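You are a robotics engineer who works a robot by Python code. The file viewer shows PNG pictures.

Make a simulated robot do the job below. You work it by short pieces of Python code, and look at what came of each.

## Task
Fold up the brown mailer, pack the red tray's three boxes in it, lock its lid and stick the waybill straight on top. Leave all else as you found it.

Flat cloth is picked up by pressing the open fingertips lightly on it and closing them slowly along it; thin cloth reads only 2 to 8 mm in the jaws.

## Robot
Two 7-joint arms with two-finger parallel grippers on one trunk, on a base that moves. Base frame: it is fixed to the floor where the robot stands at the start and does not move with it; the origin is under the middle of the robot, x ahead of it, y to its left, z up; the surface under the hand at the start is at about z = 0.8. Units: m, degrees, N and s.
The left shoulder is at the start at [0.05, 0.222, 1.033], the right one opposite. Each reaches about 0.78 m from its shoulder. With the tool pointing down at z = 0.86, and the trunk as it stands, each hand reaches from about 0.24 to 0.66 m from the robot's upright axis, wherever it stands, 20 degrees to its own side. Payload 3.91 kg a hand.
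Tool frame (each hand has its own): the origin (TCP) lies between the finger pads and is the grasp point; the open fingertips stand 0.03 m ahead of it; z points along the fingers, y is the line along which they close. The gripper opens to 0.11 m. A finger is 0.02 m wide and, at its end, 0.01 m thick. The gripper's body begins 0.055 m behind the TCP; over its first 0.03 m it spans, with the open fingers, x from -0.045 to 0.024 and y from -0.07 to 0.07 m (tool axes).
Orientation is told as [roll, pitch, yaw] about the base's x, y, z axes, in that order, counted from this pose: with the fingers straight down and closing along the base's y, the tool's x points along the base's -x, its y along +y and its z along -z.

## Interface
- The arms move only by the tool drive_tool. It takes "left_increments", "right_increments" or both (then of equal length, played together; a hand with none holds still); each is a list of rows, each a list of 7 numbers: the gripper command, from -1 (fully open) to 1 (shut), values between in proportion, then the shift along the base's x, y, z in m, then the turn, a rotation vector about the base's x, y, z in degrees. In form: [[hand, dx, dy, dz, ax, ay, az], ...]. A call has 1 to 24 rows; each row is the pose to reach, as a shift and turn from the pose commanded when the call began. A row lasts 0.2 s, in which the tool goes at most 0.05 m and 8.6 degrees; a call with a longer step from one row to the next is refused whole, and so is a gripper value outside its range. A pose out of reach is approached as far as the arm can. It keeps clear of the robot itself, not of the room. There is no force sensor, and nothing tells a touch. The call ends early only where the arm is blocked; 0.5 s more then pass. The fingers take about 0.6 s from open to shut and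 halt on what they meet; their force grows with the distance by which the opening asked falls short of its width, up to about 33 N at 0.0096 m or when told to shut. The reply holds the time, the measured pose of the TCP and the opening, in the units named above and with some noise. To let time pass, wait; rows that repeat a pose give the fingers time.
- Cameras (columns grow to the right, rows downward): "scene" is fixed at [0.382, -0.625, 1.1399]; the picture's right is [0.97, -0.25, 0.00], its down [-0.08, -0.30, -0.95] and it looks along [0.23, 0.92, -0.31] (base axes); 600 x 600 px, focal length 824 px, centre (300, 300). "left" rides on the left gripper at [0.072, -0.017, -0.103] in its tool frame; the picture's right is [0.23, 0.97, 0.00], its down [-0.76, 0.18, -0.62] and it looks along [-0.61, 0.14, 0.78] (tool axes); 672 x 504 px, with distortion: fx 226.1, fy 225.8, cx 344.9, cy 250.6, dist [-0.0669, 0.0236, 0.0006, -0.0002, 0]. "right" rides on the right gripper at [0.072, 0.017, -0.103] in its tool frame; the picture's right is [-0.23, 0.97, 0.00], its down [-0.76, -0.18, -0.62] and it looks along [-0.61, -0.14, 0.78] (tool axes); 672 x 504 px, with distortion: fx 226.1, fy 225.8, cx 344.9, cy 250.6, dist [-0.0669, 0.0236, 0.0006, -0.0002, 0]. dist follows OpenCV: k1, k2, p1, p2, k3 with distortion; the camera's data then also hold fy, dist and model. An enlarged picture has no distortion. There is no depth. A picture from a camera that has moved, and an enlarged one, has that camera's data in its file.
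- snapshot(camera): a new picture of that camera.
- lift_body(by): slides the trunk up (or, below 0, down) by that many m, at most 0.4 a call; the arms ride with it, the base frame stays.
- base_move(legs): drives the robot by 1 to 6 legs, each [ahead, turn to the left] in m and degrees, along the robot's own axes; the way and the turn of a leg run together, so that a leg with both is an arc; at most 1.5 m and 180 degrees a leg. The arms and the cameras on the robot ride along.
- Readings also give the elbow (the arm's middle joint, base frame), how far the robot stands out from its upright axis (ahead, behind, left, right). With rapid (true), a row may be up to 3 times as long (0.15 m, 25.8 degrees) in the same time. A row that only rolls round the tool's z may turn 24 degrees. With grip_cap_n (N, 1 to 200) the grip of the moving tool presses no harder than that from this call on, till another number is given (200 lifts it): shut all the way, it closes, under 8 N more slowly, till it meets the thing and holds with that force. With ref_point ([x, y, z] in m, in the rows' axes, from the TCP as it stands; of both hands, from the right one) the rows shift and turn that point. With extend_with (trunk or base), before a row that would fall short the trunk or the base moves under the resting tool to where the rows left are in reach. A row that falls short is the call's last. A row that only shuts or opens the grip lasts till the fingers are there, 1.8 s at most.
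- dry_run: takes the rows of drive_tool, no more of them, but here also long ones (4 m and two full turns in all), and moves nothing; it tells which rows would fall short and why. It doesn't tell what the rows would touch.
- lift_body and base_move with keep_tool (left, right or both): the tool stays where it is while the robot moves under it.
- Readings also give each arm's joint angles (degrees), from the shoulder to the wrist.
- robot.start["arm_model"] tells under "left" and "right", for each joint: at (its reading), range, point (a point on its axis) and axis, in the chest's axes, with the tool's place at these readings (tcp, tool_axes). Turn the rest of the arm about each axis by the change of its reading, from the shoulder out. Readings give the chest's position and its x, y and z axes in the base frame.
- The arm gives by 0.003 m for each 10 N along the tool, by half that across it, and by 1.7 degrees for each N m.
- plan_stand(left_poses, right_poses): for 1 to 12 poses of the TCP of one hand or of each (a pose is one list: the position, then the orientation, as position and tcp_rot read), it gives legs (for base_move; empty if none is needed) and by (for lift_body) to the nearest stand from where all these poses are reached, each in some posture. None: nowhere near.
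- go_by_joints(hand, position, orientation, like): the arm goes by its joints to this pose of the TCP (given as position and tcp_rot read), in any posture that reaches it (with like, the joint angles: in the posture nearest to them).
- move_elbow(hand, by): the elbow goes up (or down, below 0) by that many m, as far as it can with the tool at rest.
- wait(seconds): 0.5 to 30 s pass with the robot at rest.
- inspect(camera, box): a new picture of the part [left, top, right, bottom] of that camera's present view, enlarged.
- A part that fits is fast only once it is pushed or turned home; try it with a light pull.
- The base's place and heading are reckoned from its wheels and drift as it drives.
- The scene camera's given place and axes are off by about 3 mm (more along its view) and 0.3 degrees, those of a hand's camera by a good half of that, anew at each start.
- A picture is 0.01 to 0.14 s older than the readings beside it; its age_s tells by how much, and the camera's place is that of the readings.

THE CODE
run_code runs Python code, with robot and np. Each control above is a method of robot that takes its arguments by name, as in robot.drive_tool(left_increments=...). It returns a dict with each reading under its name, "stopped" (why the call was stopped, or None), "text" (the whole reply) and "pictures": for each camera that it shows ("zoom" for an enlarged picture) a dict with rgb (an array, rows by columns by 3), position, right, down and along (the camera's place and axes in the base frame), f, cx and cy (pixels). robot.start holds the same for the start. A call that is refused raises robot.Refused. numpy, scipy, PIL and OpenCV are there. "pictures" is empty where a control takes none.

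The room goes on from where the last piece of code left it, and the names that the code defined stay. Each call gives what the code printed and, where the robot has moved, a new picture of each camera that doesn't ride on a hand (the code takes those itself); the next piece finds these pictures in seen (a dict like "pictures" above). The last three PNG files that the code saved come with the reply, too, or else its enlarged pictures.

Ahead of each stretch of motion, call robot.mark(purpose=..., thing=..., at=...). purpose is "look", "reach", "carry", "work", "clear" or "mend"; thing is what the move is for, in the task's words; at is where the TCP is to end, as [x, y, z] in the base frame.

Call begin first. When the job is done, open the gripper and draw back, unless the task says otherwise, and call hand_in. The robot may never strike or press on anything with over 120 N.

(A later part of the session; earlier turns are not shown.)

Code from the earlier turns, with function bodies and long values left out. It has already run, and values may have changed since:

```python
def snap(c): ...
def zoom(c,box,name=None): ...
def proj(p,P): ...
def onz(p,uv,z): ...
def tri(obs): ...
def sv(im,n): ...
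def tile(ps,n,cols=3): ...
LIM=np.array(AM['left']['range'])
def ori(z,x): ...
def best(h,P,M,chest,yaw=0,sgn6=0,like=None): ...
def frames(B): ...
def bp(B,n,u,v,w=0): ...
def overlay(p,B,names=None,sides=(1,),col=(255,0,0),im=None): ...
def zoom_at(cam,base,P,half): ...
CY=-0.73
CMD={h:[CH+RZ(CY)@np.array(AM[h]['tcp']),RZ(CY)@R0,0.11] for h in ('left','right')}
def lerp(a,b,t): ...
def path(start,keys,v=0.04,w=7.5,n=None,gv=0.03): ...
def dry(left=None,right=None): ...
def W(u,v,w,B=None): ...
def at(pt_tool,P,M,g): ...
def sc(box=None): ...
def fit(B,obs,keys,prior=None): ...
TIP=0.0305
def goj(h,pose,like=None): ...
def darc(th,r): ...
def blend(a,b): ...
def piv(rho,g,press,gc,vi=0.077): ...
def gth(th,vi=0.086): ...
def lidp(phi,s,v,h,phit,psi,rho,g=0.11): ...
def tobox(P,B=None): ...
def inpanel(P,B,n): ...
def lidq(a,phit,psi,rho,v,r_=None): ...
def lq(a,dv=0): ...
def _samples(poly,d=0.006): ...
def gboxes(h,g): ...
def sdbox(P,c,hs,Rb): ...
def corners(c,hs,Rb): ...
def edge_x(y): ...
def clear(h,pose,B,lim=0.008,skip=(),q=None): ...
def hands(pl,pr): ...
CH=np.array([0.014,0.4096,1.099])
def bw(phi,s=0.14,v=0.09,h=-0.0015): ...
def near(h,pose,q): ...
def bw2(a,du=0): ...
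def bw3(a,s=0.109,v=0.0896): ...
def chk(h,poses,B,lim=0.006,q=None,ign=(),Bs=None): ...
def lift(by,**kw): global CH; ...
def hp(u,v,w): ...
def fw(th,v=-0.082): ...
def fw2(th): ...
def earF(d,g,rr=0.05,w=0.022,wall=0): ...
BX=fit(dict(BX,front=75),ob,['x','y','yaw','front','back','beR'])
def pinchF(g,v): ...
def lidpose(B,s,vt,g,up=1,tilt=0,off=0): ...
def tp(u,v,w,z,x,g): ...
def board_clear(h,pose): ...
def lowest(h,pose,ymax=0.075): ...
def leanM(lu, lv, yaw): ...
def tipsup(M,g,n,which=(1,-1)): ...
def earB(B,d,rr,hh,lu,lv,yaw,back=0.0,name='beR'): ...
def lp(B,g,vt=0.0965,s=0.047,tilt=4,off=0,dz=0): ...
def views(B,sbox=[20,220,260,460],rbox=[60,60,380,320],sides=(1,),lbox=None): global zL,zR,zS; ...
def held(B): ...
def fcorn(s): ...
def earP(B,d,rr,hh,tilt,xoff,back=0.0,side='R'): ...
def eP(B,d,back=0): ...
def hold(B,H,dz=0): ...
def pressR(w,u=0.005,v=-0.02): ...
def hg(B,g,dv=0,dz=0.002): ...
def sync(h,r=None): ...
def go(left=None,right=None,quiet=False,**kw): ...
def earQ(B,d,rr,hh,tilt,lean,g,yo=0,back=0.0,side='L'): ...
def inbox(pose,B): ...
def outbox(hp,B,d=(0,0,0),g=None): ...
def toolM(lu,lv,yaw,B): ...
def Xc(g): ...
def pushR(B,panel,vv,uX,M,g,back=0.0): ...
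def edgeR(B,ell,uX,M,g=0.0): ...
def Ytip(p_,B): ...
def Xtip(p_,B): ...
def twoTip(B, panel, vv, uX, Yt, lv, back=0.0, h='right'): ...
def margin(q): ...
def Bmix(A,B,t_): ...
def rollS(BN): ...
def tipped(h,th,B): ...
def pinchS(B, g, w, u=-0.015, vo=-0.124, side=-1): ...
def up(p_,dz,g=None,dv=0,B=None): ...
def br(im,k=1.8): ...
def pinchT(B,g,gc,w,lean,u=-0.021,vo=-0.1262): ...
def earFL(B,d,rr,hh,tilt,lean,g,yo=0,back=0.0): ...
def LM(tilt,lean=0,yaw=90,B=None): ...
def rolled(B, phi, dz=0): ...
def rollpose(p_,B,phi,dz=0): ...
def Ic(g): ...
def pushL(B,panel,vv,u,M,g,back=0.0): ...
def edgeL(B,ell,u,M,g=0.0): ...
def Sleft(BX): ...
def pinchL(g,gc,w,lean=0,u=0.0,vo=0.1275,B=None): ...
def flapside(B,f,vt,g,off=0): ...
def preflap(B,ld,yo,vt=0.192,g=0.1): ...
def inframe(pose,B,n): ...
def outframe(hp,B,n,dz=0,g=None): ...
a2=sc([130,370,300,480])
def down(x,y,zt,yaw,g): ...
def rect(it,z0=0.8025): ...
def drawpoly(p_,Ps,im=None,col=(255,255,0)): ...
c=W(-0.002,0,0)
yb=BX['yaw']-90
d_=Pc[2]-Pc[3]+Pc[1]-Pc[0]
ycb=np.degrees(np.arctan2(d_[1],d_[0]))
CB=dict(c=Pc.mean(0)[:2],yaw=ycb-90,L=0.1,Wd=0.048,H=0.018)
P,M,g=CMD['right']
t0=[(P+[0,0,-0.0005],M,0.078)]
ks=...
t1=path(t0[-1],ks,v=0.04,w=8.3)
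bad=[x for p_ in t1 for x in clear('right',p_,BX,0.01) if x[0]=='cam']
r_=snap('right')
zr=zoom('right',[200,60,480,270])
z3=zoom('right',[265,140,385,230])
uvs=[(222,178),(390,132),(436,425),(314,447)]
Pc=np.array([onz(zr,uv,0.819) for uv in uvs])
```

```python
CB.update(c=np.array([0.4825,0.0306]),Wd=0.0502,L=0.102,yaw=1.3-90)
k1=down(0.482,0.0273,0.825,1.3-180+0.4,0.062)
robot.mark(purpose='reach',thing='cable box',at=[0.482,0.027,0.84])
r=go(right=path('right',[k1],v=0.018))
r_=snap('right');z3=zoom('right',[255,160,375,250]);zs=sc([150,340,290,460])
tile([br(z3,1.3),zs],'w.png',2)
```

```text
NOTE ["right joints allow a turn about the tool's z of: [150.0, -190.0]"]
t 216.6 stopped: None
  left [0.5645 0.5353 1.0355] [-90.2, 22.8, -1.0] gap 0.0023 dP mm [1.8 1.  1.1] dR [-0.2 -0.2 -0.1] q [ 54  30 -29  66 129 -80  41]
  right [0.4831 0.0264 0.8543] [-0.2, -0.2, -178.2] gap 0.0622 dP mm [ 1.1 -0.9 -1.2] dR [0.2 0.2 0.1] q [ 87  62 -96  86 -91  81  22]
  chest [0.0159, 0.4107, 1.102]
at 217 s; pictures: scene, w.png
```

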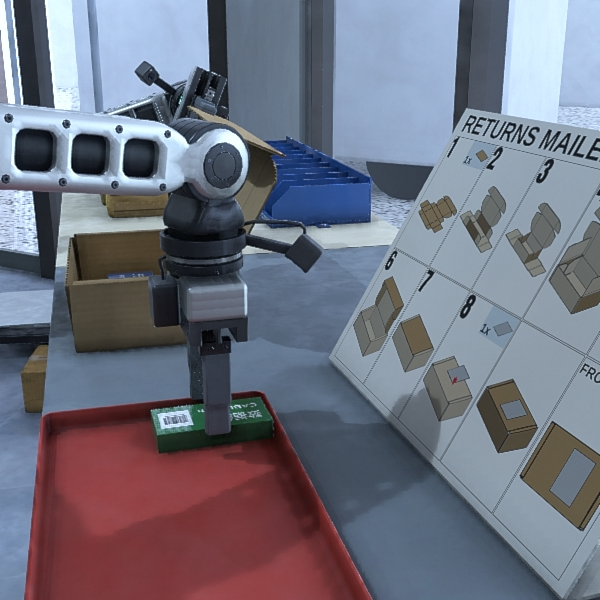

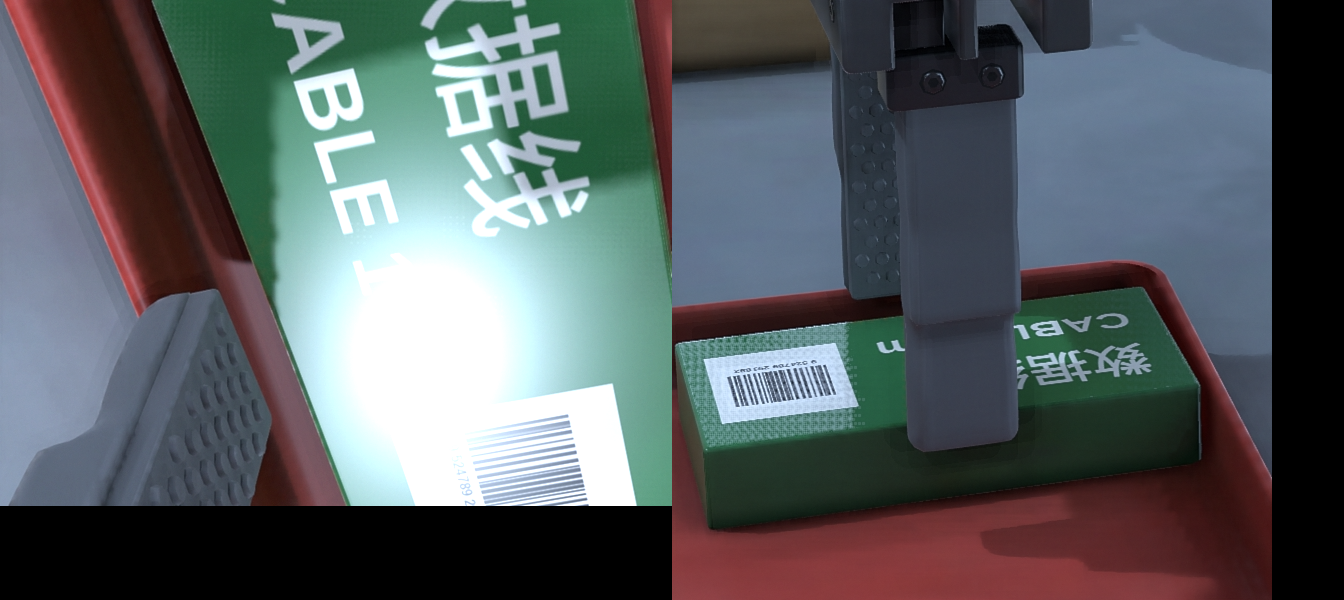

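```python
print('finger inner',onz(z3,(220,292),0.824).round(4),onz(z3,(271,420),0.824).round(4),'outer',onz(z3,(150,305),0.824).round(4))
print('box edge',onz(z3,(263,290),0.819).round(4),onz(z3,(318,430),0.819).round(4))
print('rim inner',onz(z3,(143,290),0.816).round(4),'floor',onz(z3,(200,240),0.802).round(4))
```

```text
finger inner [0.4883 0.0612 0.824 ] [0.4687 0.061  0.824 ] outer [0.4883 0.0704 0.824 ]
box edge [0.485  0.0575 0.819 ] [0.4627 0.0569 0.819 ]
rim inner [0.4866 0.0739 0.816 ] floor [0.4859 0.0692 0.802 ]
at 217 s; pictures: none, as the robot has not moved
```

```python
k2=down(0.482,0.026,0.8095,1.3-180+0.4,0.062)
tr=path('right',[k2],v=0.009)+[(k2[0],k2[1],0.043)]
r=go(right=tr)
r_=snap('right');zs=sc([150,340,290,460])
tile([r_,zs],'w.png',2)
```

```text
NOTE ["right joints allow a turn about the tool's z of: [150.0, -190.0]"]
t 217.9 stopped: None
  left [0.5645 0.5354 1.0355] [-90.2, 22.8, -1.0] gap 0.0023 dP mm [1.8 1.1 1.1] dR [-0.2 -0.2 -0.1] q [ 54  30 -29  66 129 -80  41]
  right [0.4811 0.0252 0.8394] [-0.1, -0.1, -178.2] gap 0.0486 dP mm [-0.9 -0.8 -0.6] dR [0.1 0.1 0.1] q [ 85  62 -97  86 -91  79  21]
  chest [0.0158, 0.4107, 1.102]
at 218 s; pictures: scene, w.png
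```

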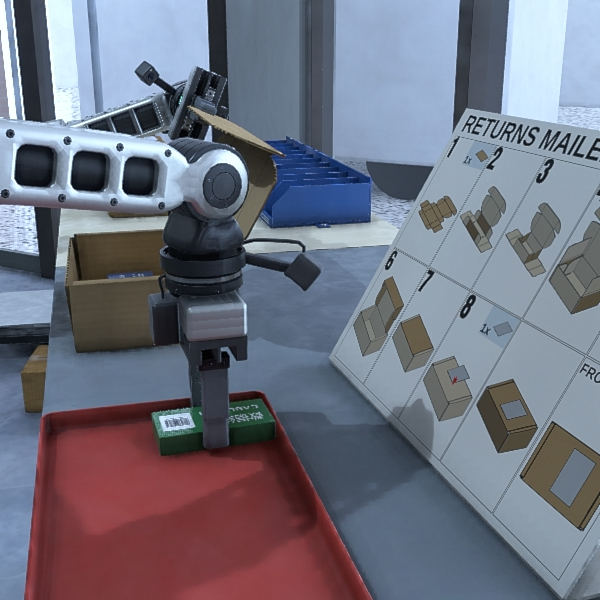

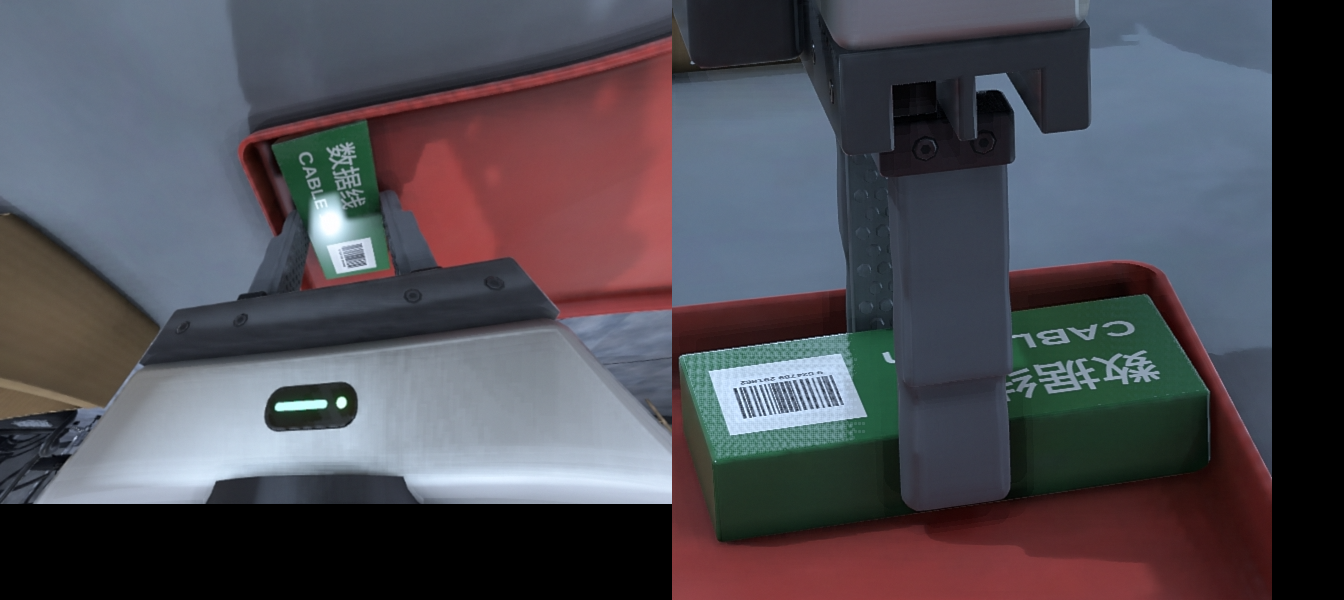

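```python
P,M,g=CMD['right']
ks=[down(P[0]-0.002,P[1],0.838,-178.3,g),down(0.46,0.045,0.868,-158,g),down(0.428,0.13,0.903,-118,g),down(0.425,0.24,0.908,yb-7,g),down(c[0]-0.003,c[1]-0.04,0.903,yb,g),down(c[0],c[1]-0.005,0.885,yb,g)]
tr=path('right',ks,v=0.038,w=8.2)
zp_=0.8448
tr+=path(tr[-1],[down(c[0],c[1],zp_+0.008,yb,g)],v=0.02)+[down(c[0],c[1],zp_,yb,g)]
print(len(tr));chk('right',tr,BX,lim=0.012,ign=[('f','base'),('f','table')])
bad=[x for p_ in tr for x in clear('right',p_,BX,0.008) if x[1]!='table'];print(bad);assert not bad
robot.mark(purpose='carry',thing='cable box',at=[float(x) for x in tr[-1][0]])
r=go(right=tr)
l=snap('left'); r_=snap('right')
zl=zoom_at('left',l,W(0,0,0.04),120)
tile([br(zl,1.4),br(r_,1.4)],'w.png',2)
z=sc([40,190,260,370]);tile([z],'s.png',1)
```

```text
18
right 17 [  77.   17.  -81.   93. -102.   96.  -16.] []
[]
NOTE ["right joints allow a turn about the tool's z of: [180.0, -150.0]"]
t 221.9 stopped: None
  left [0.5645 0.5353 1.0354] [-90.2, 22.8, -1.0] gap 0.0023 dP mm [1.8 1.  1. ] dR [-0.2 -0.2 -0.1] q [ 54  30 -29  66 129 -79  41]
  right [0.442  0.3846 0.8736] [-0.1, 0.2, -90.6] gap 0.0486 dP mm [-2.2 -0.4 -1.7] dR [0.2 0.1 0.2] q [ 90  18 -96  93 -91  84 -14]
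  chest [0.0146, 0.41, 1.0995]
at 222 s; pictures: scene, w.png, s.png
```

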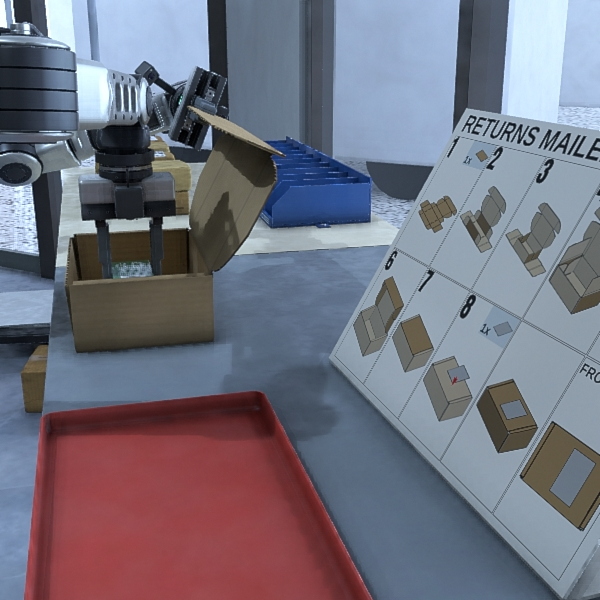

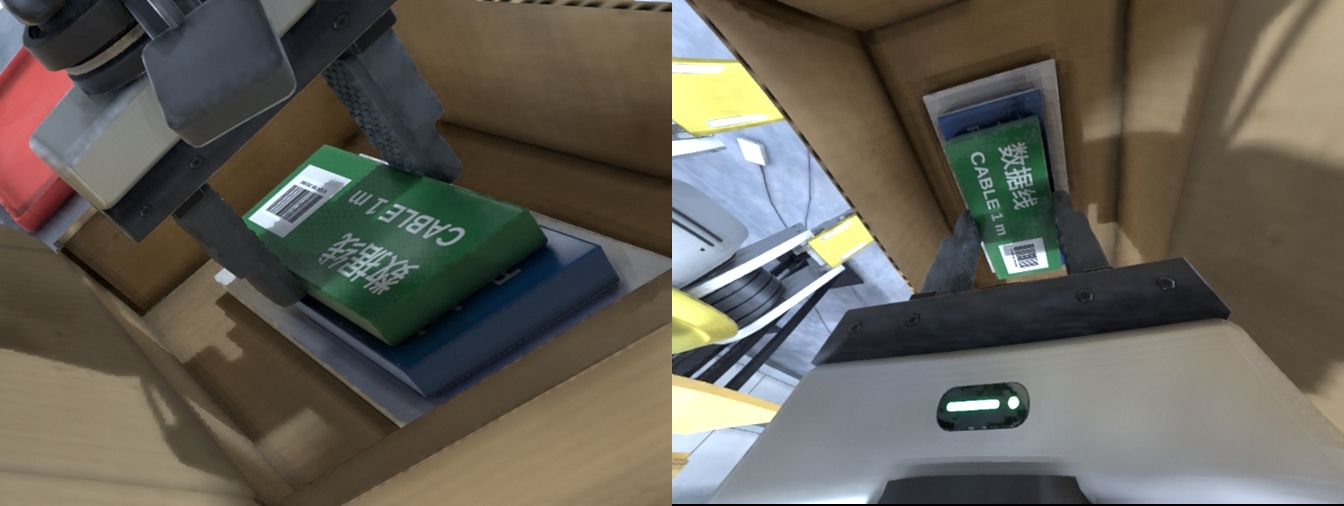

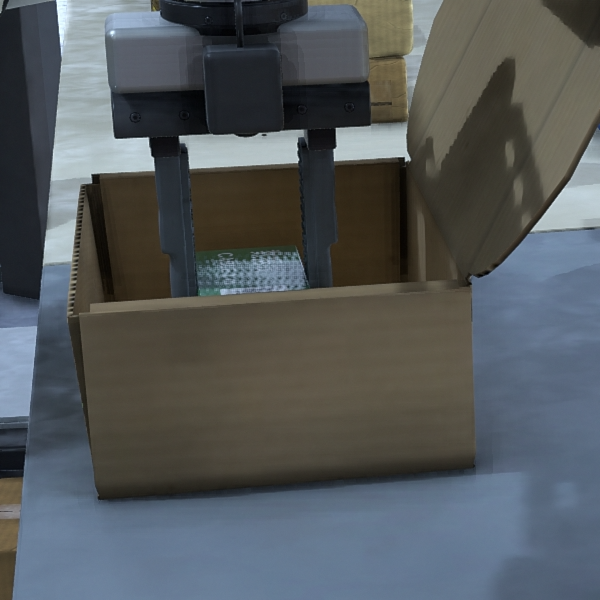

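```python
def lidM(B,side,camup=1):
    Rl,tl=frames(B)['lid'];sg=-1 if side=='R' else 1
    return ori(-sg*Rl[:,1],camup*Rl[:,0])
def lidP(B,side,s,vt,nin,g,camup=1):
    # inner face of the front finger at height nin over the lid's mid-plane, tips at |v|=vt
    Rl,tl=frames(B)['lid'];sg=-1 if side=='R' else 1
    return at([0,0,TIP],Rl@np.array([0.158+s,sg*vt,nin-g/2])+tl,lidM(B,side,camup),g)
def dustQ(B,side,th,rr,s,g,camup=1):
    t_=np.radians(th)
    cpt=np.array([0.108+rr*np.cos(t_)+0.0015*np.sin(t_),rr*np.sin(t_)-0.0015*np.cos(t_)])   # point on the flap's outer face (|v|,n)
    k_=np.clip((110-th)/40,0,1)     # outer corner of the tip touches first, inner one later
    return lidP(B,side,s,cpt[0],cpt[1]-0.0095*k_,g,camup),dict(B,**{'dust'+side:th})
S_=0.07;G_=0.06
P,M,g=CMD['right']
t0=[(P,M,0.068)]
pre=lidP(BX,'R',S_,0.205,-0.018,G_);pre2=lidP(BX,'R',S_,0.156,-0.016,G_)
Mm=lambda t_: lerp((P,M,0),pre,t_)[1]
ks=[down(P[0],P[1]-0.004,0.885,yb,0.068),at([0,0,TIP],W(0.0,-0.05,0.105),Mm(0.15),0.066),at([0,0,TIP],W(0.03,-0.17,0.118),Mm(0.55),0.062),at([0,0,TIP],W(0.095,-0.215,0.128),Mm(0.88),G_),pre,pre2]
t1=path(t0[-1],ks,v=0.035,w=8.2)
print(len(t1));q=chk('right',t0+t1,BX,lim=0.008)
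sw=[dustQ(BX,'R',th,rr,S_,G_) for th,rr in ((10,0.047),(30,0.046),(50,0.045),(70,0.044),(90,0.043),(110,0.043),(128,0.044))]
q=chk('right',[x[0] for x in sw],BX,q=q,Bs=[x[1] for x in sw])
fin=lidP(BX,'R',S_,0.08,0.0055,0.007)
q=chk('right',[fin],dict(BX,dustR=172),q=q)
print([board_clear('right',p_) for p_ in t1+[x[0] for x in sw]])
dry(right=t0+t1+[x[0] for x in sw]+[fin])
```

```text
15
right 6 [ 80.  53. -78.  95. -65.  76. -42.] [('cam', 'lockR', 4)]
13 no IK
14 no IK
15 no IK
right 0 [ 64.  30. -56.  29. -29.  94. -73.] [('f-tip', 'dustR', 0), ('f-mid', 'dustR', 0)]
right 1 [ 59.  34. -53.  42. -30.  89. -69.] [('f-tip', 'dustR', 1)]
right 2 [ 56.  37. -50.  50. -31.  85. -66.] [('f-tip', 'dustR', 2)]
right 3 [ 54.  37. -48.  56. -33.  81. -64.] [('f-tip', 'dustR', 1)]
right 4 [ 52.  37. -46.  61. -34.  78. -62.] [('f-tip', 'dustR', 0)]
right 5 [ 51.  37. -45.  63. -35.  76. -61.] [('f-tip', 'dustR', 0)]
right 6 [ 51.  35. -46.  62. -36.  75. -61.] [('f-tip', 'dustR', 1)]
right 0 [ 52.  34. -46.  61. -36.  75. -61.] [('f+tip', 'lid', 0), ('f+tip', 'dustR', 1), ('f+mid', 'lid', 0), ('f+mid', 'dustR', 0), ('f-tip', 'lid', 4), ('f-tip', 'dustR', 1), ('f-mid', 'lid', 4), ('f-mid', 'dustR', 4)]
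[np.float64(0.194), np.float64(0.183), np.float64(0.172), np.float64(0.169), np.float64(0.166), np.float64(0.164), np.float64(0.161), np.float64(0.156), np.float64(0.142), np.float64(0.125), np.float64(0.109), np.float64(0.088), np.float64(0.055), np.float64(0.037), np.float64(0.036), np.float64(0.049), np.float64(0.064), np.float64(0.075), np.float64(0.081), np.float64(0.087), np.float64(0.089), np.float64(0.083)]
dry 24 right hand would fall short: row 14, 15, 16 (row 14: the arm is stretched; short by 0.005 m and 1.0 degrees; another posture of the arm reaches the last pose; with extend_with the robot looks for a place from which the rows are in reach)
at 222 s; pictures: scene
```

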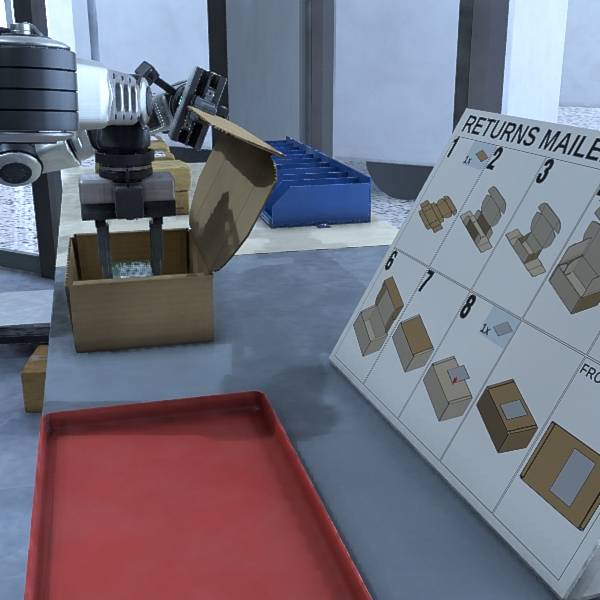

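```python
pre=lidP(BX,'R',S_,0.198,-0.017,0.006);pre2=lidP(BX,'R',S_,0.157,-0.0165,0.006)
ks=[down(P[0],P[1]-0.004,0.885,yb,0.068),at([0,0,TIP],W(-0.008,-0.05,0.103),Mm(0.14),0.05),at([0,0,TIP],W(0.005,-0.16,0.112),Mm(0.5),0.02),at([0,0,TIP],W(0.08,-0.205,0.125),Mm(0.88),0.006),pre,pre2]
t1=path(t0[-1],ks,v=0.035,w=8.2)
print(len(t1));q=chk('right',t0+t1,BX,lim=0.012)
sw=[dustQ(BX,'R',th,rr,S_,G_) for th,rr in ((26,0.048),(42,0.047),(60,0.045),(78,0.044),(96,0.043),(113,0.043),(128,0.044))]
print([round(inpanel(x[0][0],BX,'lid')[2],4) for x in sw],inpanel(pre2[0],BX,'lid'))
dry(right=t0+t1+[x[0] for x in sw]+[fin])
```

```text
14
right 14 [ 60.  34. -54.  39. -29.  91. -70.] [('f-tip', 'dustR', 5), ('f-mid', 'dustR', 2)]
[np.float64(-0.0198), np.float64(-0.0092), np.float64(-0.0013), np.float64(0.0051), np.float64(0.0096), np.float64(0.0102), np.float64(0.0056)] [ 0.228  -0.1875 -0.0195]
dry 23 every row is in reach
at 222 s; pictures: scene
```

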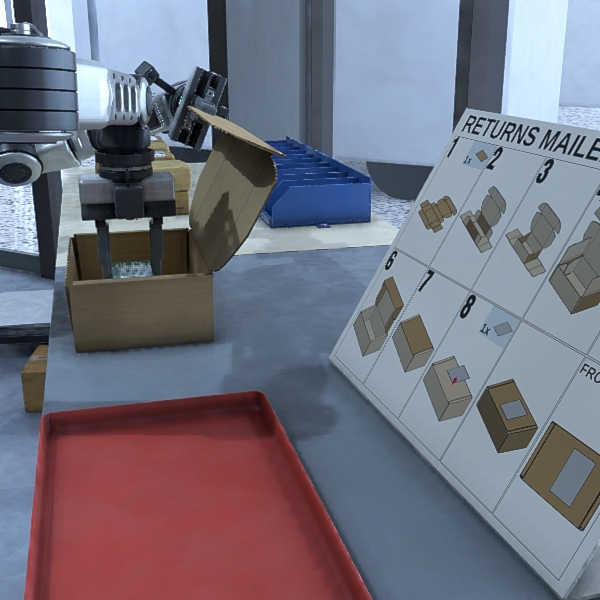

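```python
t1=path(t0[-1],ks[:-1],v=0.035,w=8.2)
robot.mark(purpose='clear',thing='cable box',at=[float(x) for x in ks[0][0]])
r=go(right=t0+t1[:2],quiet=True) if False else None
robot.mark(purpose='reach',thing='mailer right dust flap',at=[float(x) for x in pre[0]])
r=go(right=t0+t1)
l=snap('left'); r_=snap('right')
z=sc([120,90,340,310])
tile([overlay(l,BX,im=br(l,1.3)),overlay(r_,BX,im=br(r_,1.3))],'w.png',2)
tile([overlay(z,BX),z],'s.png',2)
```

```text
NOTE ["right joints allow a turn about the tool's z of: [250.0, -100.0]"]
t 225.6 stopped: None
  left [0.5645 0.5354 1.0355] [-90.2, 22.8, -1.0] gap 0.0023 dP mm [1.8 1.1 1.1] dR [-0.2 -0.2 -0.1] q [ 54  30 -29  66 129 -79  41]
  right [0.5723 0.1531 0.935 ] [-90.3, 61.8, 179.0] gap 0.0052 dP mm [-0.6 -1.6  1.6] dR [0.1 0.2 0.1] q [ 66  34 -63  26 -22 100 -74]
  chest [0.0145, 0.41, 1.0995]
at 226 s; pictures: scene, w.png, s.png
```

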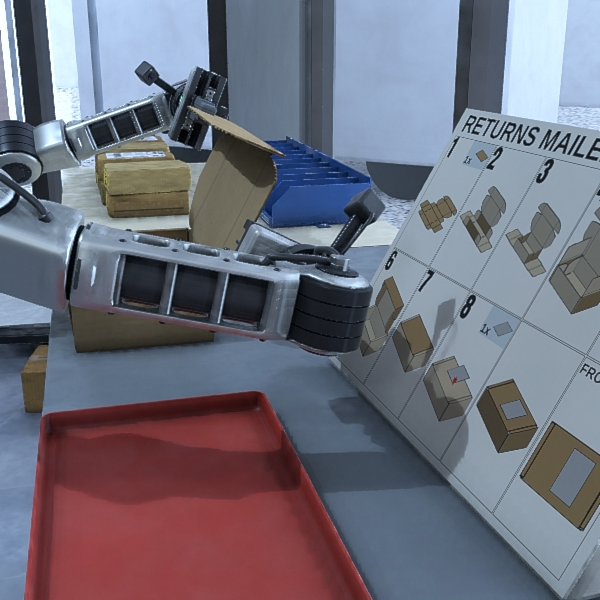

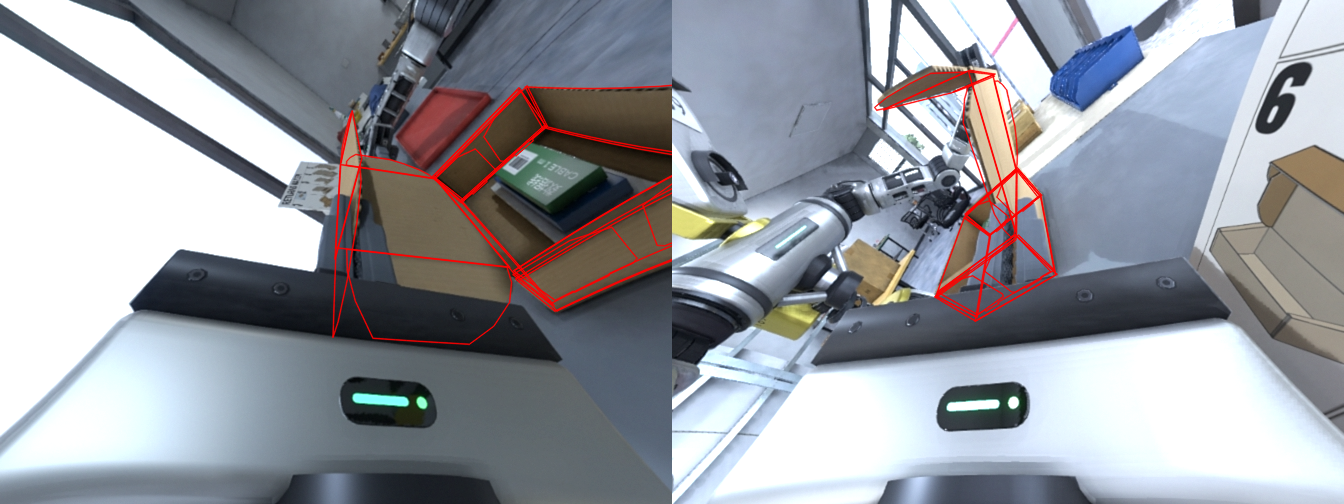

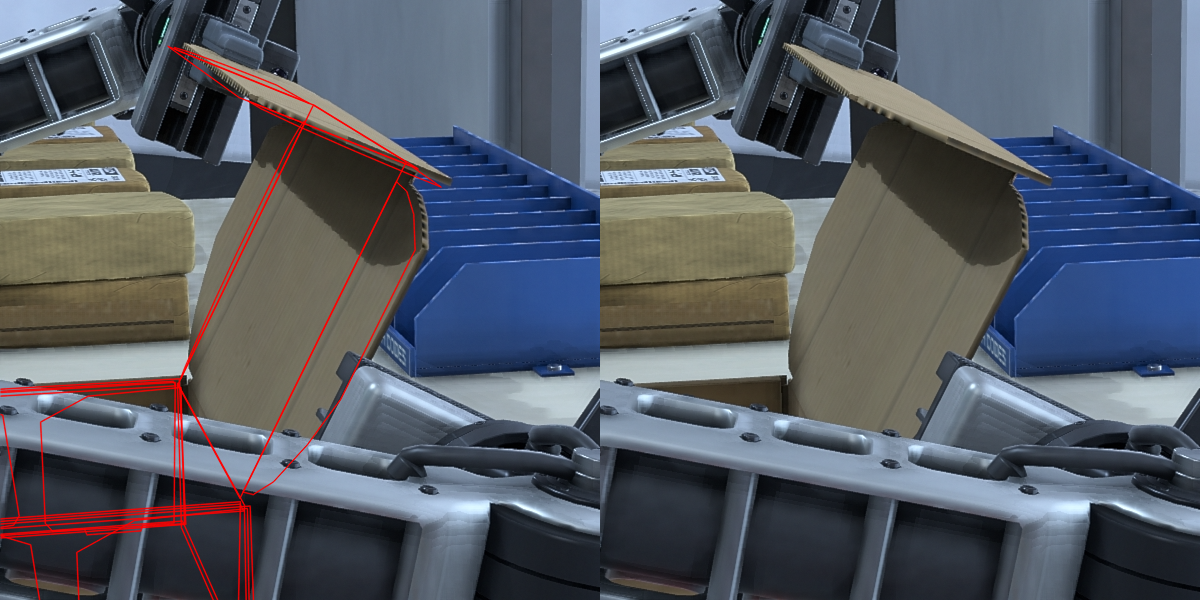

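```python
zr=zoom('right',[250,50,450,280])
im=overlay(zr,BX,names=['dustR','lid'],sides=(1,-1))
tile([im,zr],'w.png',2);print(zr['rgb'].shape)
```

```text
(506, 672, 3)
at 226 s; pictures: w.png
```

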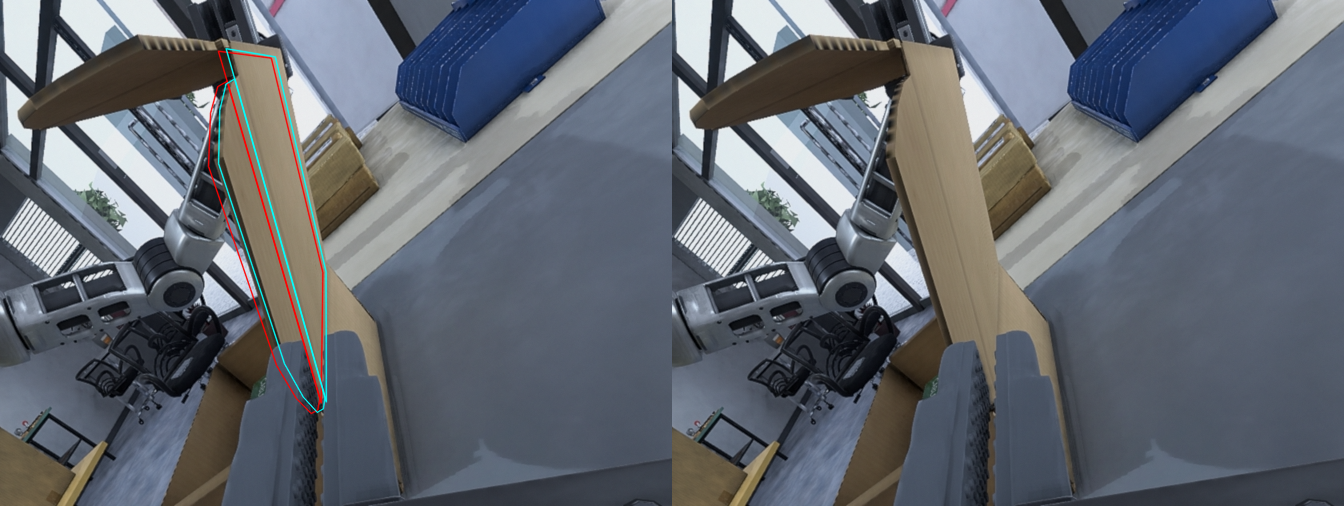

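```python
BX['lid']=-27.5
pre2=lidP(BX,'R',S_,0.158,-0.0175,0.006)
sw=[dustQ(BX,'R',th,rr,S_,G_) for th,rr in ((26,0.049),(34,0.048),(48,0.047),(63,0.045),(79,0.044),(96,0.043),(113,0.043),(128,0.044))]
tr=path('right',[pre2],v=0.022)+[x[0] for x in sw]
robot.mark(purpose='work',thing='mailer right dust flap',at=[float(x) for x in tr[-1][0]])
r=go(right=tr)
BX['dustR']=128
l=snap('left'); r_=snap('right')
z=sc([120,90,340,310]);zr=zoom('right',[200,50,480,290])
tile([overlay(l,BX,im=br(l,1.3)),overlay(zr,BX,names=['dustR','lid'],im=br(zr,1.3))],'w.png',2)
tile([overlay(z,BX),z],'s.png',2)
```

```text
NOTE ["right joints allow a turn about the tool's z of: [270.0, -120.0]"]
t 228.0 stopped: None
  left [0.563  0.5345 1.0348] [-90.4, 22.9, -1.5] gap 0.0023 dP mm [0.3 0.2 0.4] dR [-0.4 -0.1 -0.5] q [ 54  30 -29  66 130 -80  41]
  right [0.5503 0.2695 0.9454] [-90.1, 61.4, 179.1] gap 0.0598 dP mm [-2.1 -1.4  0.2] dR [ 0.   0.1 -0. ] q [ 60  40 -65  62 -20  71 -68]
  chest [0.0144, 0.4105, 1.0984]
at 228 s; pictures: scene, w.png, s.png
```

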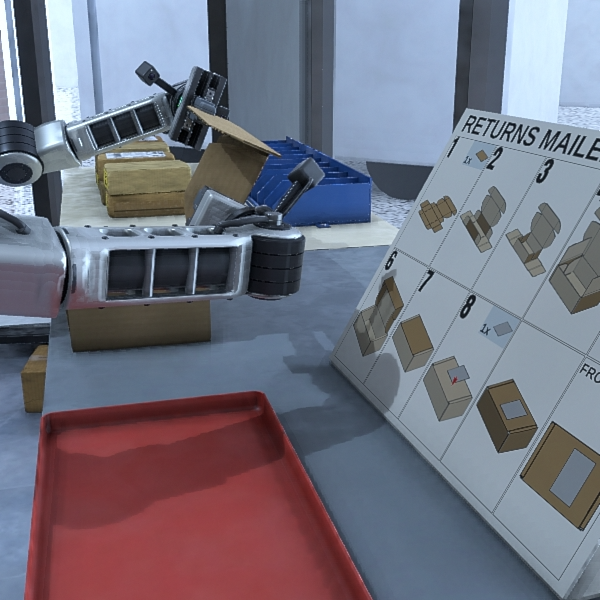

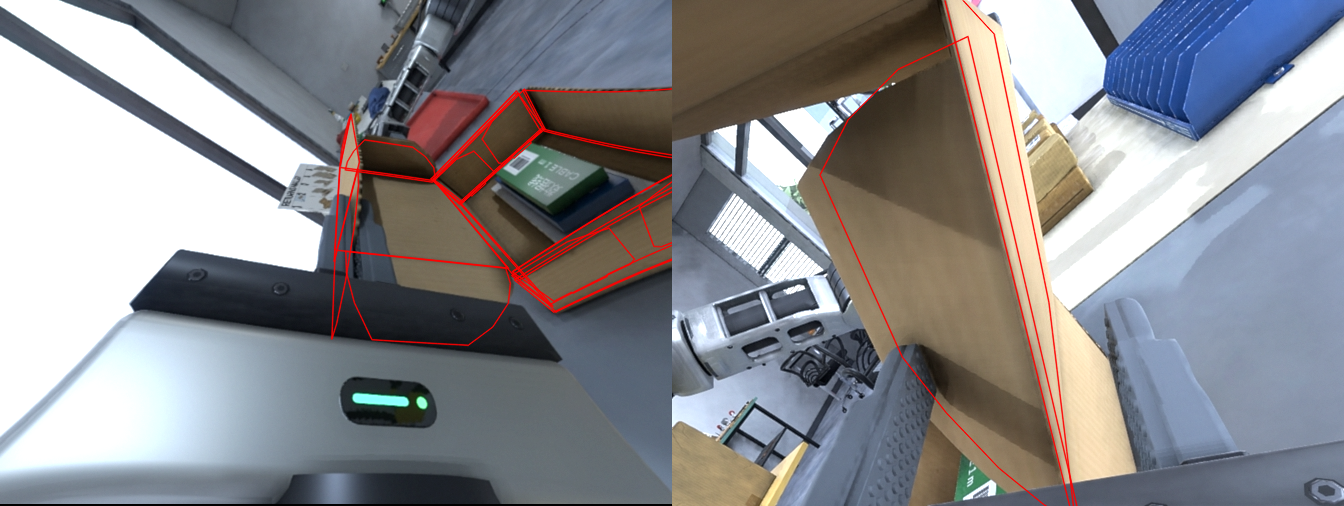

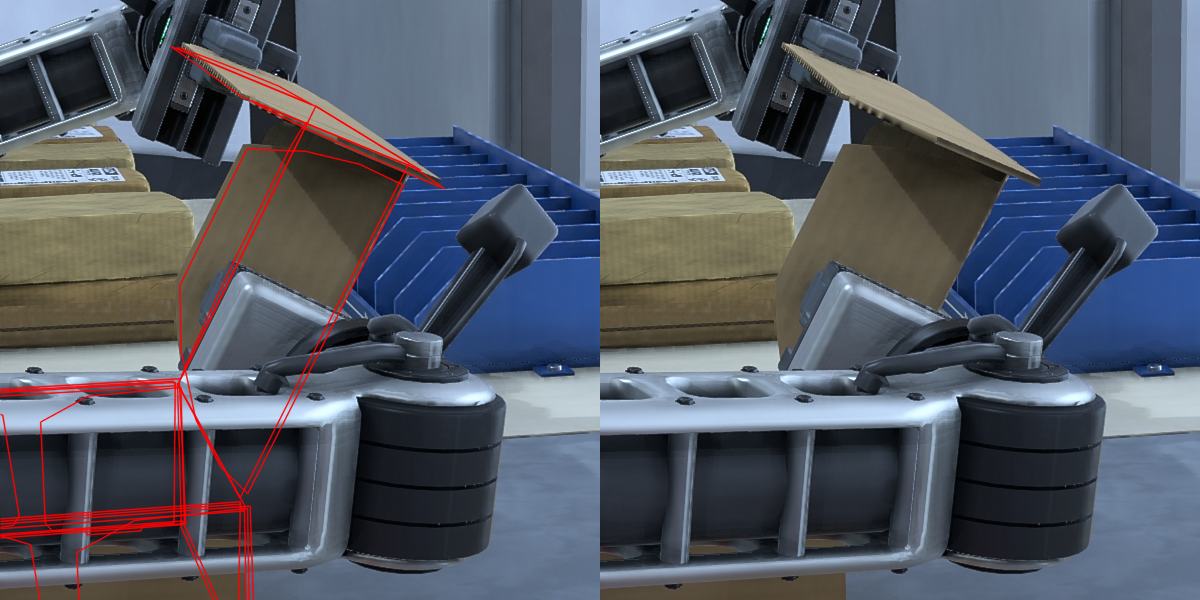

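```python
f1=lidP(BX,'R',S_,0.077,0.021,0.036);f2=lidP(BX,'R',S_,0.075,0.0105,0.016);fin=lidP(BX,'R',S_,0.075,0.0052,0.005)
for p_ in (f1,f2,fin): p_[0][:]+=[0.001,0.001,0]
print([round(inpanel(x[0],BX,'lid')[2],4) for x in (f1,f2,fin)],clear('right',fin,dict(BX,dustR=172),0.012))
r=go(right=[f1,f2,fin,fin])
BX['dustR']=171
l=snap('left'); r_=snap('right')
zl=zoom_at('left',l,bp(BX,'lid',0.24,-0.08),80);zr=zoom('right',[200,50,480,290])
tile([overlay(zl,BX,names=['dustR','lid'],im=br(zl,1.3)),overlay(zr,BX,names=['dustR','lid'],im=br(zr,1.3))],'w.png',2)
```

```text
[np.float64(0.0021), np.float64(0.0016), np.float64(0.0018)] [('f+tip', 'lid', -1), ('f+tip', 'dustR', 1), ('f+mid', 'lid', -1), ('f+mid', 'dustR', -1), ('f-tip', 'lid', 3), ('f-tip', 'dustR', -1), ('f-mid', 'lid', 3), ('f-mid', 'dustR', 2), ('cam', 'lockR', 7)]
NOTE ["right joints allow a turn about the tool's z of: [270.0, -110.0]"]
t 229.4 stopped: None
  left [0.5629 0.5342 1.035 ] [-90.4, 22.8, -1.4] gap 0.0023 dP mm [ 0.2 -0.1  0.6] dR [-0.4 -0.2 -0.4] q [ 54  30 -29  66 130 -80  41]
  right [0.5557 0.278  0.9406] [-89.8, 61.5, 179.3] gap 0.0059 dP mm [-0.4 -1.  -3.2] dR [-0.1  0.  -0.1] q [ 60  38 -66  61 -20  71 -69]
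  chest [0.0146, 0.4104, 1.0983]
at 229 s; pictures: scene, w.png
```

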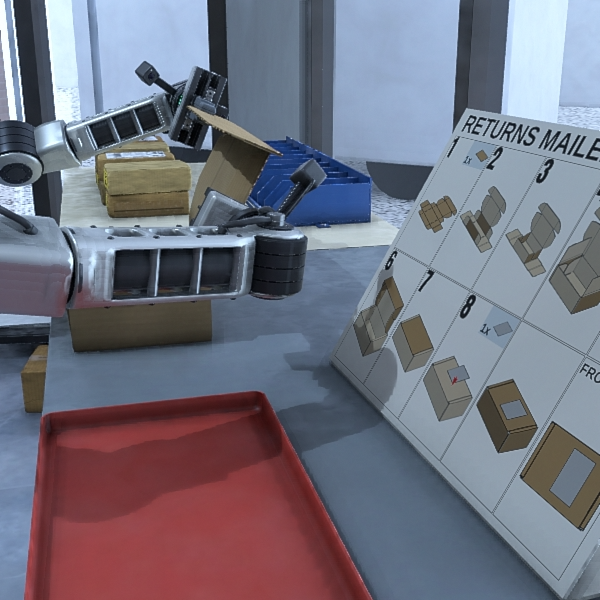

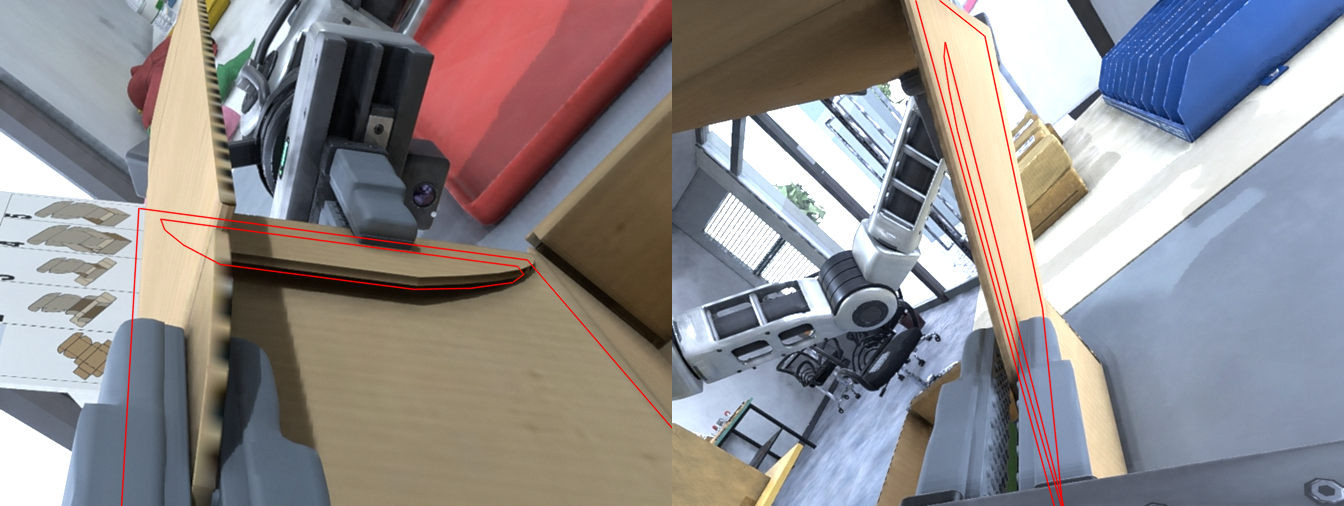

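```python
z=sc([150,90,310,250]);r_=snap('right');zr=zoom('right',[270,30,400,200])
ims=[]
for d_ in (0,-12,-24):
    b_=dict(BX,dustL=d_);ims.append(overlay(zr,b_,names=['dustL'],sides=(-1,),im=br(zr,1.0)))
tile(ims[:2]+[zr,ims[2]],'w.png',2)
l=snap('left');zl=zoom('left',[330,200,560,372])
im=br(zl,1.4)
for d_,col in ((0,(255,0,0)),(-12,(0,255,0)),(-24,(0,0,255))): im=overlay(zl,dict(BX,dustL=d_),names=['dustL'],col=col,im=im)
tile([im,br(zl,1.4)],'s.png',2)
```

```text
at 229 s; pictures: w.png, s.png
```

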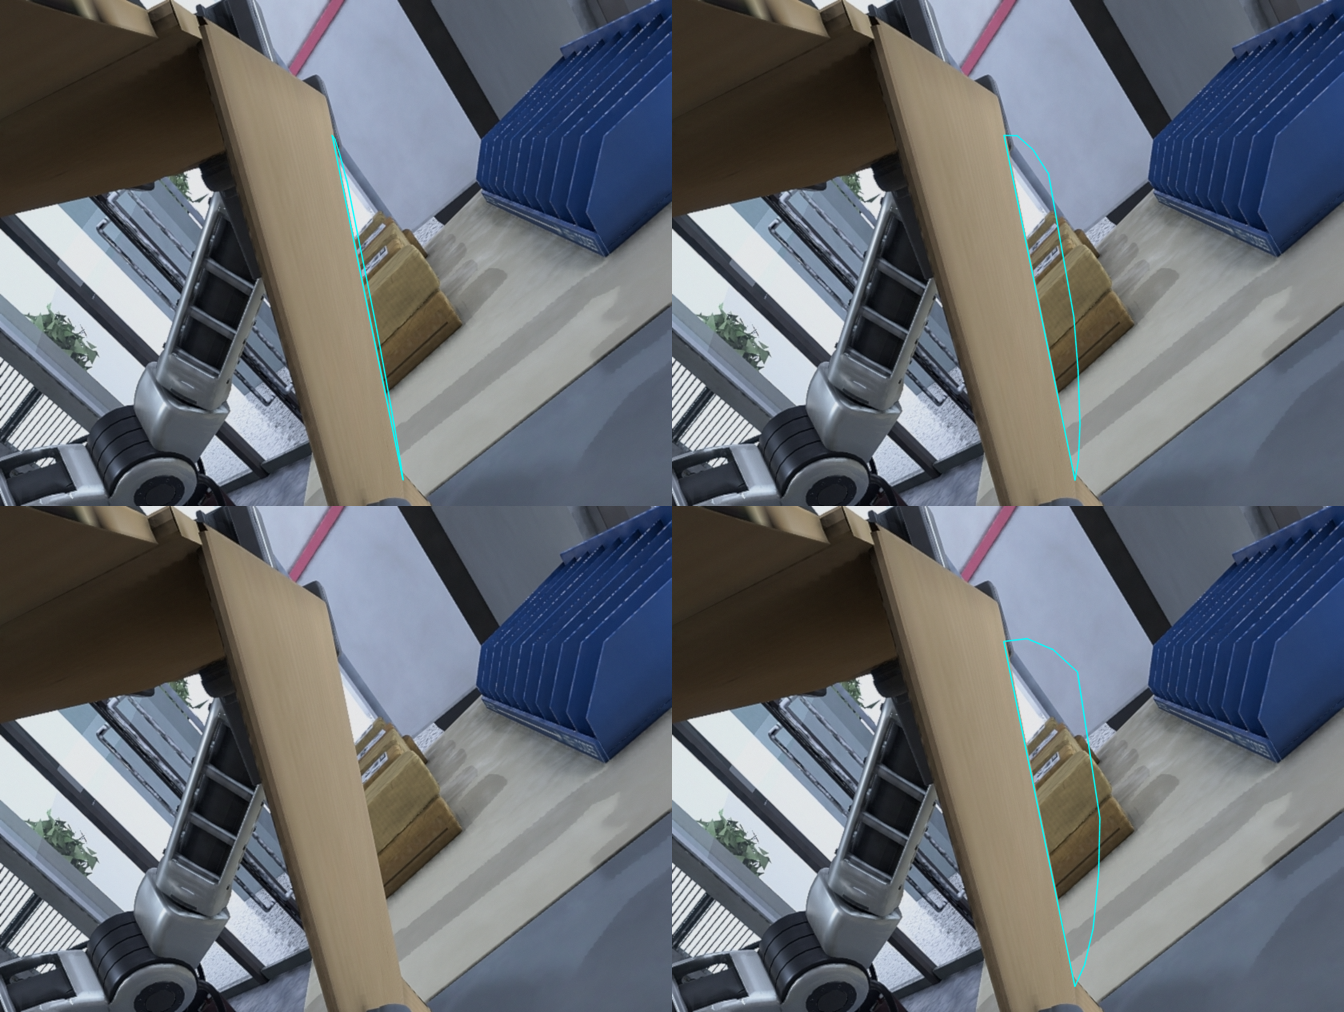

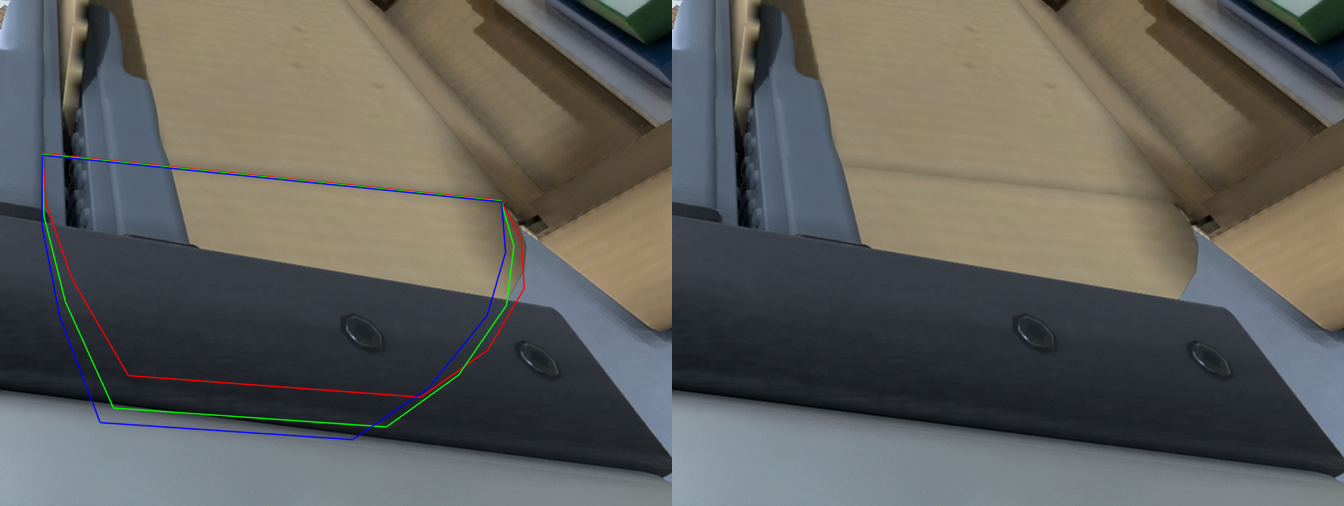

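```python
BX['dustL']=5
def earpin(B,side,g,f=0.022,rr=0.045,pitch=20,camup=1,back=0.0,off=0.0):
    sg=-1 if side=='R' else 1;Re,te=frames(B)['lock'+side];p_=np.radians(pitch)
    z=np.array([-np.cos(p_),sg*np.sin(p_),0]);M=ori(Re@z,Re@np.array([0,-sg*camup,0]))
    return at([0,0,TIP],Re@(np.array([0.3153+f,sg*(0.119+rr),off])-back*z)+te,M,g)
def Bcl(dl,gam,back=92,ear=90,B=None):
    return dict(B or BX,back=back,lid=180-dl-back,flap=gam,lockL=ear,lockR=ear,dustL=95,dustR=95)
seq=[Bcl(114,88,89,0),Bcl(114,88,89,45),Bcl(114,88,89),Bcl(85,70,90),Bcl(60,48,91),Bcl(40,28),Bcl(22,20),Bcl(7,26)]
print(LIM)
for bx,dz in ((-0.12,0.0),(-0.16,0.0),(-0.16,0.08),(-0.16,-0.08)):
  for pitch in (20,):
    for camup in (1,-1):
        print('base',bx,dz,'pitch',pitch,'camup',camup)
        for h,side,s6 in (('left','L',-1),('right','R',1)):
            out=[]
            for b_ in (seq[0],seq[2],seq[4],seq[6],seq[7]):
                p_=earpin(b_,side,0,pitch=pitch,camup=camup);res=best(h,p_[0],p_[1],CH+[bx,0,dz],CY,s6)
                out.append(None if res is None else (res[0].astype(int).tolist(),res[1]))
            print('  ',h,out)
```

```text
[[ -66.  170.]
 [ -23.  147.]
 [-147.  147.]
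 [   2.  144.]
 [-164.  164.]
 [-115.  115.]
 [-172.  172.]]
base -0.12 0.0 pitch 20 camup 1
   left [([59, 4, -35, 83, -16, -89, 127], 26), ([98, 25, -92, 81, 59, -69, -118], 46), ([99, 37, -100, 125, 35, -83, -85], 32), ([16, 23, -48, 134, -25, -84, -130], 31), ([37, 37, -88, 118, -51, -84, -84], 31)]
   right [([113, 23, -119, 86, -136, 71, 1], 28), ([96, 30, -89, 83, -122, 69, 59], 42), ([119, 39, -122, 127, -142, 70, 106], 22), ([-3, 6, -25, 137, 157, 69, 23], 7), ([36, 43, -87, 121, 128, 80, 99], 35)]
base -0.12 0.0 pitch 20 camup -1
   left [([94, 22, -91, 83, 28, -84, -13], 31), ([98, 25, -92, 81, 59, -69, 62], 46), ([99, 37, -100, 125, 35, -83, 95], 32), ([16, 23, -48, 134, -25, -84, 50], 31), ([37, 37, -88, 118, -51, -84, 96], 31)]
   right [([51, -9, -12, 86, 148, 80, 107], 14), ([96, 30, -89, 83, -122, 69, -121], 42), ([119, 39, -122, 127, -142, 70, -74], 22), ([-3, 6, -25, 137, 157, 69, -157], 7), ([36, 43, -87, 121, 128, 80, -81], 35)]
base -0.16 0.0 pitch 20 camup 1
   left [([72, 9, -52, 70, -1, -82, 140], 32), ([97, 19, -92, 67, 61, -65, -125], 42), ([88, 36, -89, 116, 31, -82, -96], 33), ([33, 30, -58, 127, -16, -84, -117], 31), ([46, 35, -92, 112, -45, -82, -79], 33)]
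   right [([110, 18, -118, 73, -134, 65, -4], 29), ([96, 24, -89, 70, -120, 65, 52], 44), ([117, 37, -122, 119, -141, 65, 102], 23), ([2, 1, -20, 130, 160, 67, 17], 4), ([40, 42, -86, 115, 132, 76, 100], 32)]
base -0.16 0.0 pitch 20 camup -1
   left [([93, 17, -90, 70, 28, -77, -18], 38), ([97, 19, -92, 67, 61, -65, 55], 42), ([88, 36, -89, 116, 31, -82, 84], 33), ([33, 30, -58, 127, -16, -84, 63], 31), ([46, 35, -92, 112, -45, -82, 101], 33)]
   right [([57, -10, -10, 73, 148, 74, 110], 13), ([96, 24, -89, 70, -120, 65, -128], 44), ([117, 37, -122, 119, -141, 65, -78], 23), ([2, 1, -20, 130, 160, 67, -163], 4), ([40, 42, -86, 115, 132, 76, -80], 32)]
base -0.16 0.08 pitch 20 camup 1
   left [([61, 8, -49, 69, -10, -76, 143], 29), ([86, 20, -88, 68, 50, -62, -122], 43), ([77, 36, -92, 114, 18, -78, -92], 37), ([52, 37, -91, 118, -17, -82, -86], 33), ([37, 31, -92, 97, -55, -77, -70], 38)]
   right [([103, 16, -124, 72, -141, 63, 6], 23), ([87, 25, -90, 71, -128, 59, 57], 36), ([111, 30, -133, 116, -154, 62, 117], 10), ([3, 20, -34, 120, 153, 59, 47], 11), ([37, 36, -92, 99, 124, 75, 113], 40)]
base -0.16 0.08 pitch 20 camup -1
   left [([85, 16, -92, 69, 20, -74, -11], 39), ([86, 20, -88, 68, 50, -62, 58], 43), ([77, 36, -92, 114, 18, -78, 88], 37), ([52, 37, -91, 118, -17, -82, 94], 33), ([37, 31, -92, 97, -55, -77, 110], 38)]
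   right [([48, -6, -15, 72, 148, 67, 118], 16), ([87, 25, -90, 71, -128, 59, -123], 36), ([111, 30, -133, 116, -154, 62, -63], 10), ([3, 20, -34, 120, 153, 59, -133], 11), ([37, 36, -92, 99, 124, 75, -67], 40)]
base -0.16 -0.08 pitch 20 camup 1
   left [([86, 11, -59, 66, 12, -85, 140], 30), ([105, 17, -90, 61, 69, -70, -132], 40), ([104, 36, -91, 114, 46, -81, -98], 34), ([109, 32, -118, 132, 23, -86, -66], 29), ([51, 38, -85, 124, -36, -85, -91], 30)]
   right [([112, 19, -106, 69, -132, 71, -18], 32), ([104, 22, -88, 64, -112, 70, 46], 45), ([107, 42, -95, 117, -132, 77, 81], 32), ([126, 30, -137, 135, -157, 76, 128], 7), ([11, 28, -41, 126, 138, 58, 62], 26)]
base -0.16 -0.08 pitch 20 camup -1
   left [([101, 15, -88, 66, 35, -79, -25], 36), ([105, 17, -90, 61, 69, -70, 48], 40), ([104, 36, -91, 114, 46, -81, 82], 34), ([109, 32, -118, 132, 23, -86, 114], 29), ([51, 38, -85, 124, -36, -85, 89], 30)]
   right [([100, 21, -86, 69, -146, 78, 153], 18), ([104, 22, -88, 64, -112, 70, -134], 38), ([107, 42, -95, 117, -132, 77, -99], 32), ([126, 30, -137, 135, -157, 76, -52], 7), ([11, 28, -41, 126, 138, 58, -118], 26)]
at 229 s; pictures: none, as the robot has not moved
```

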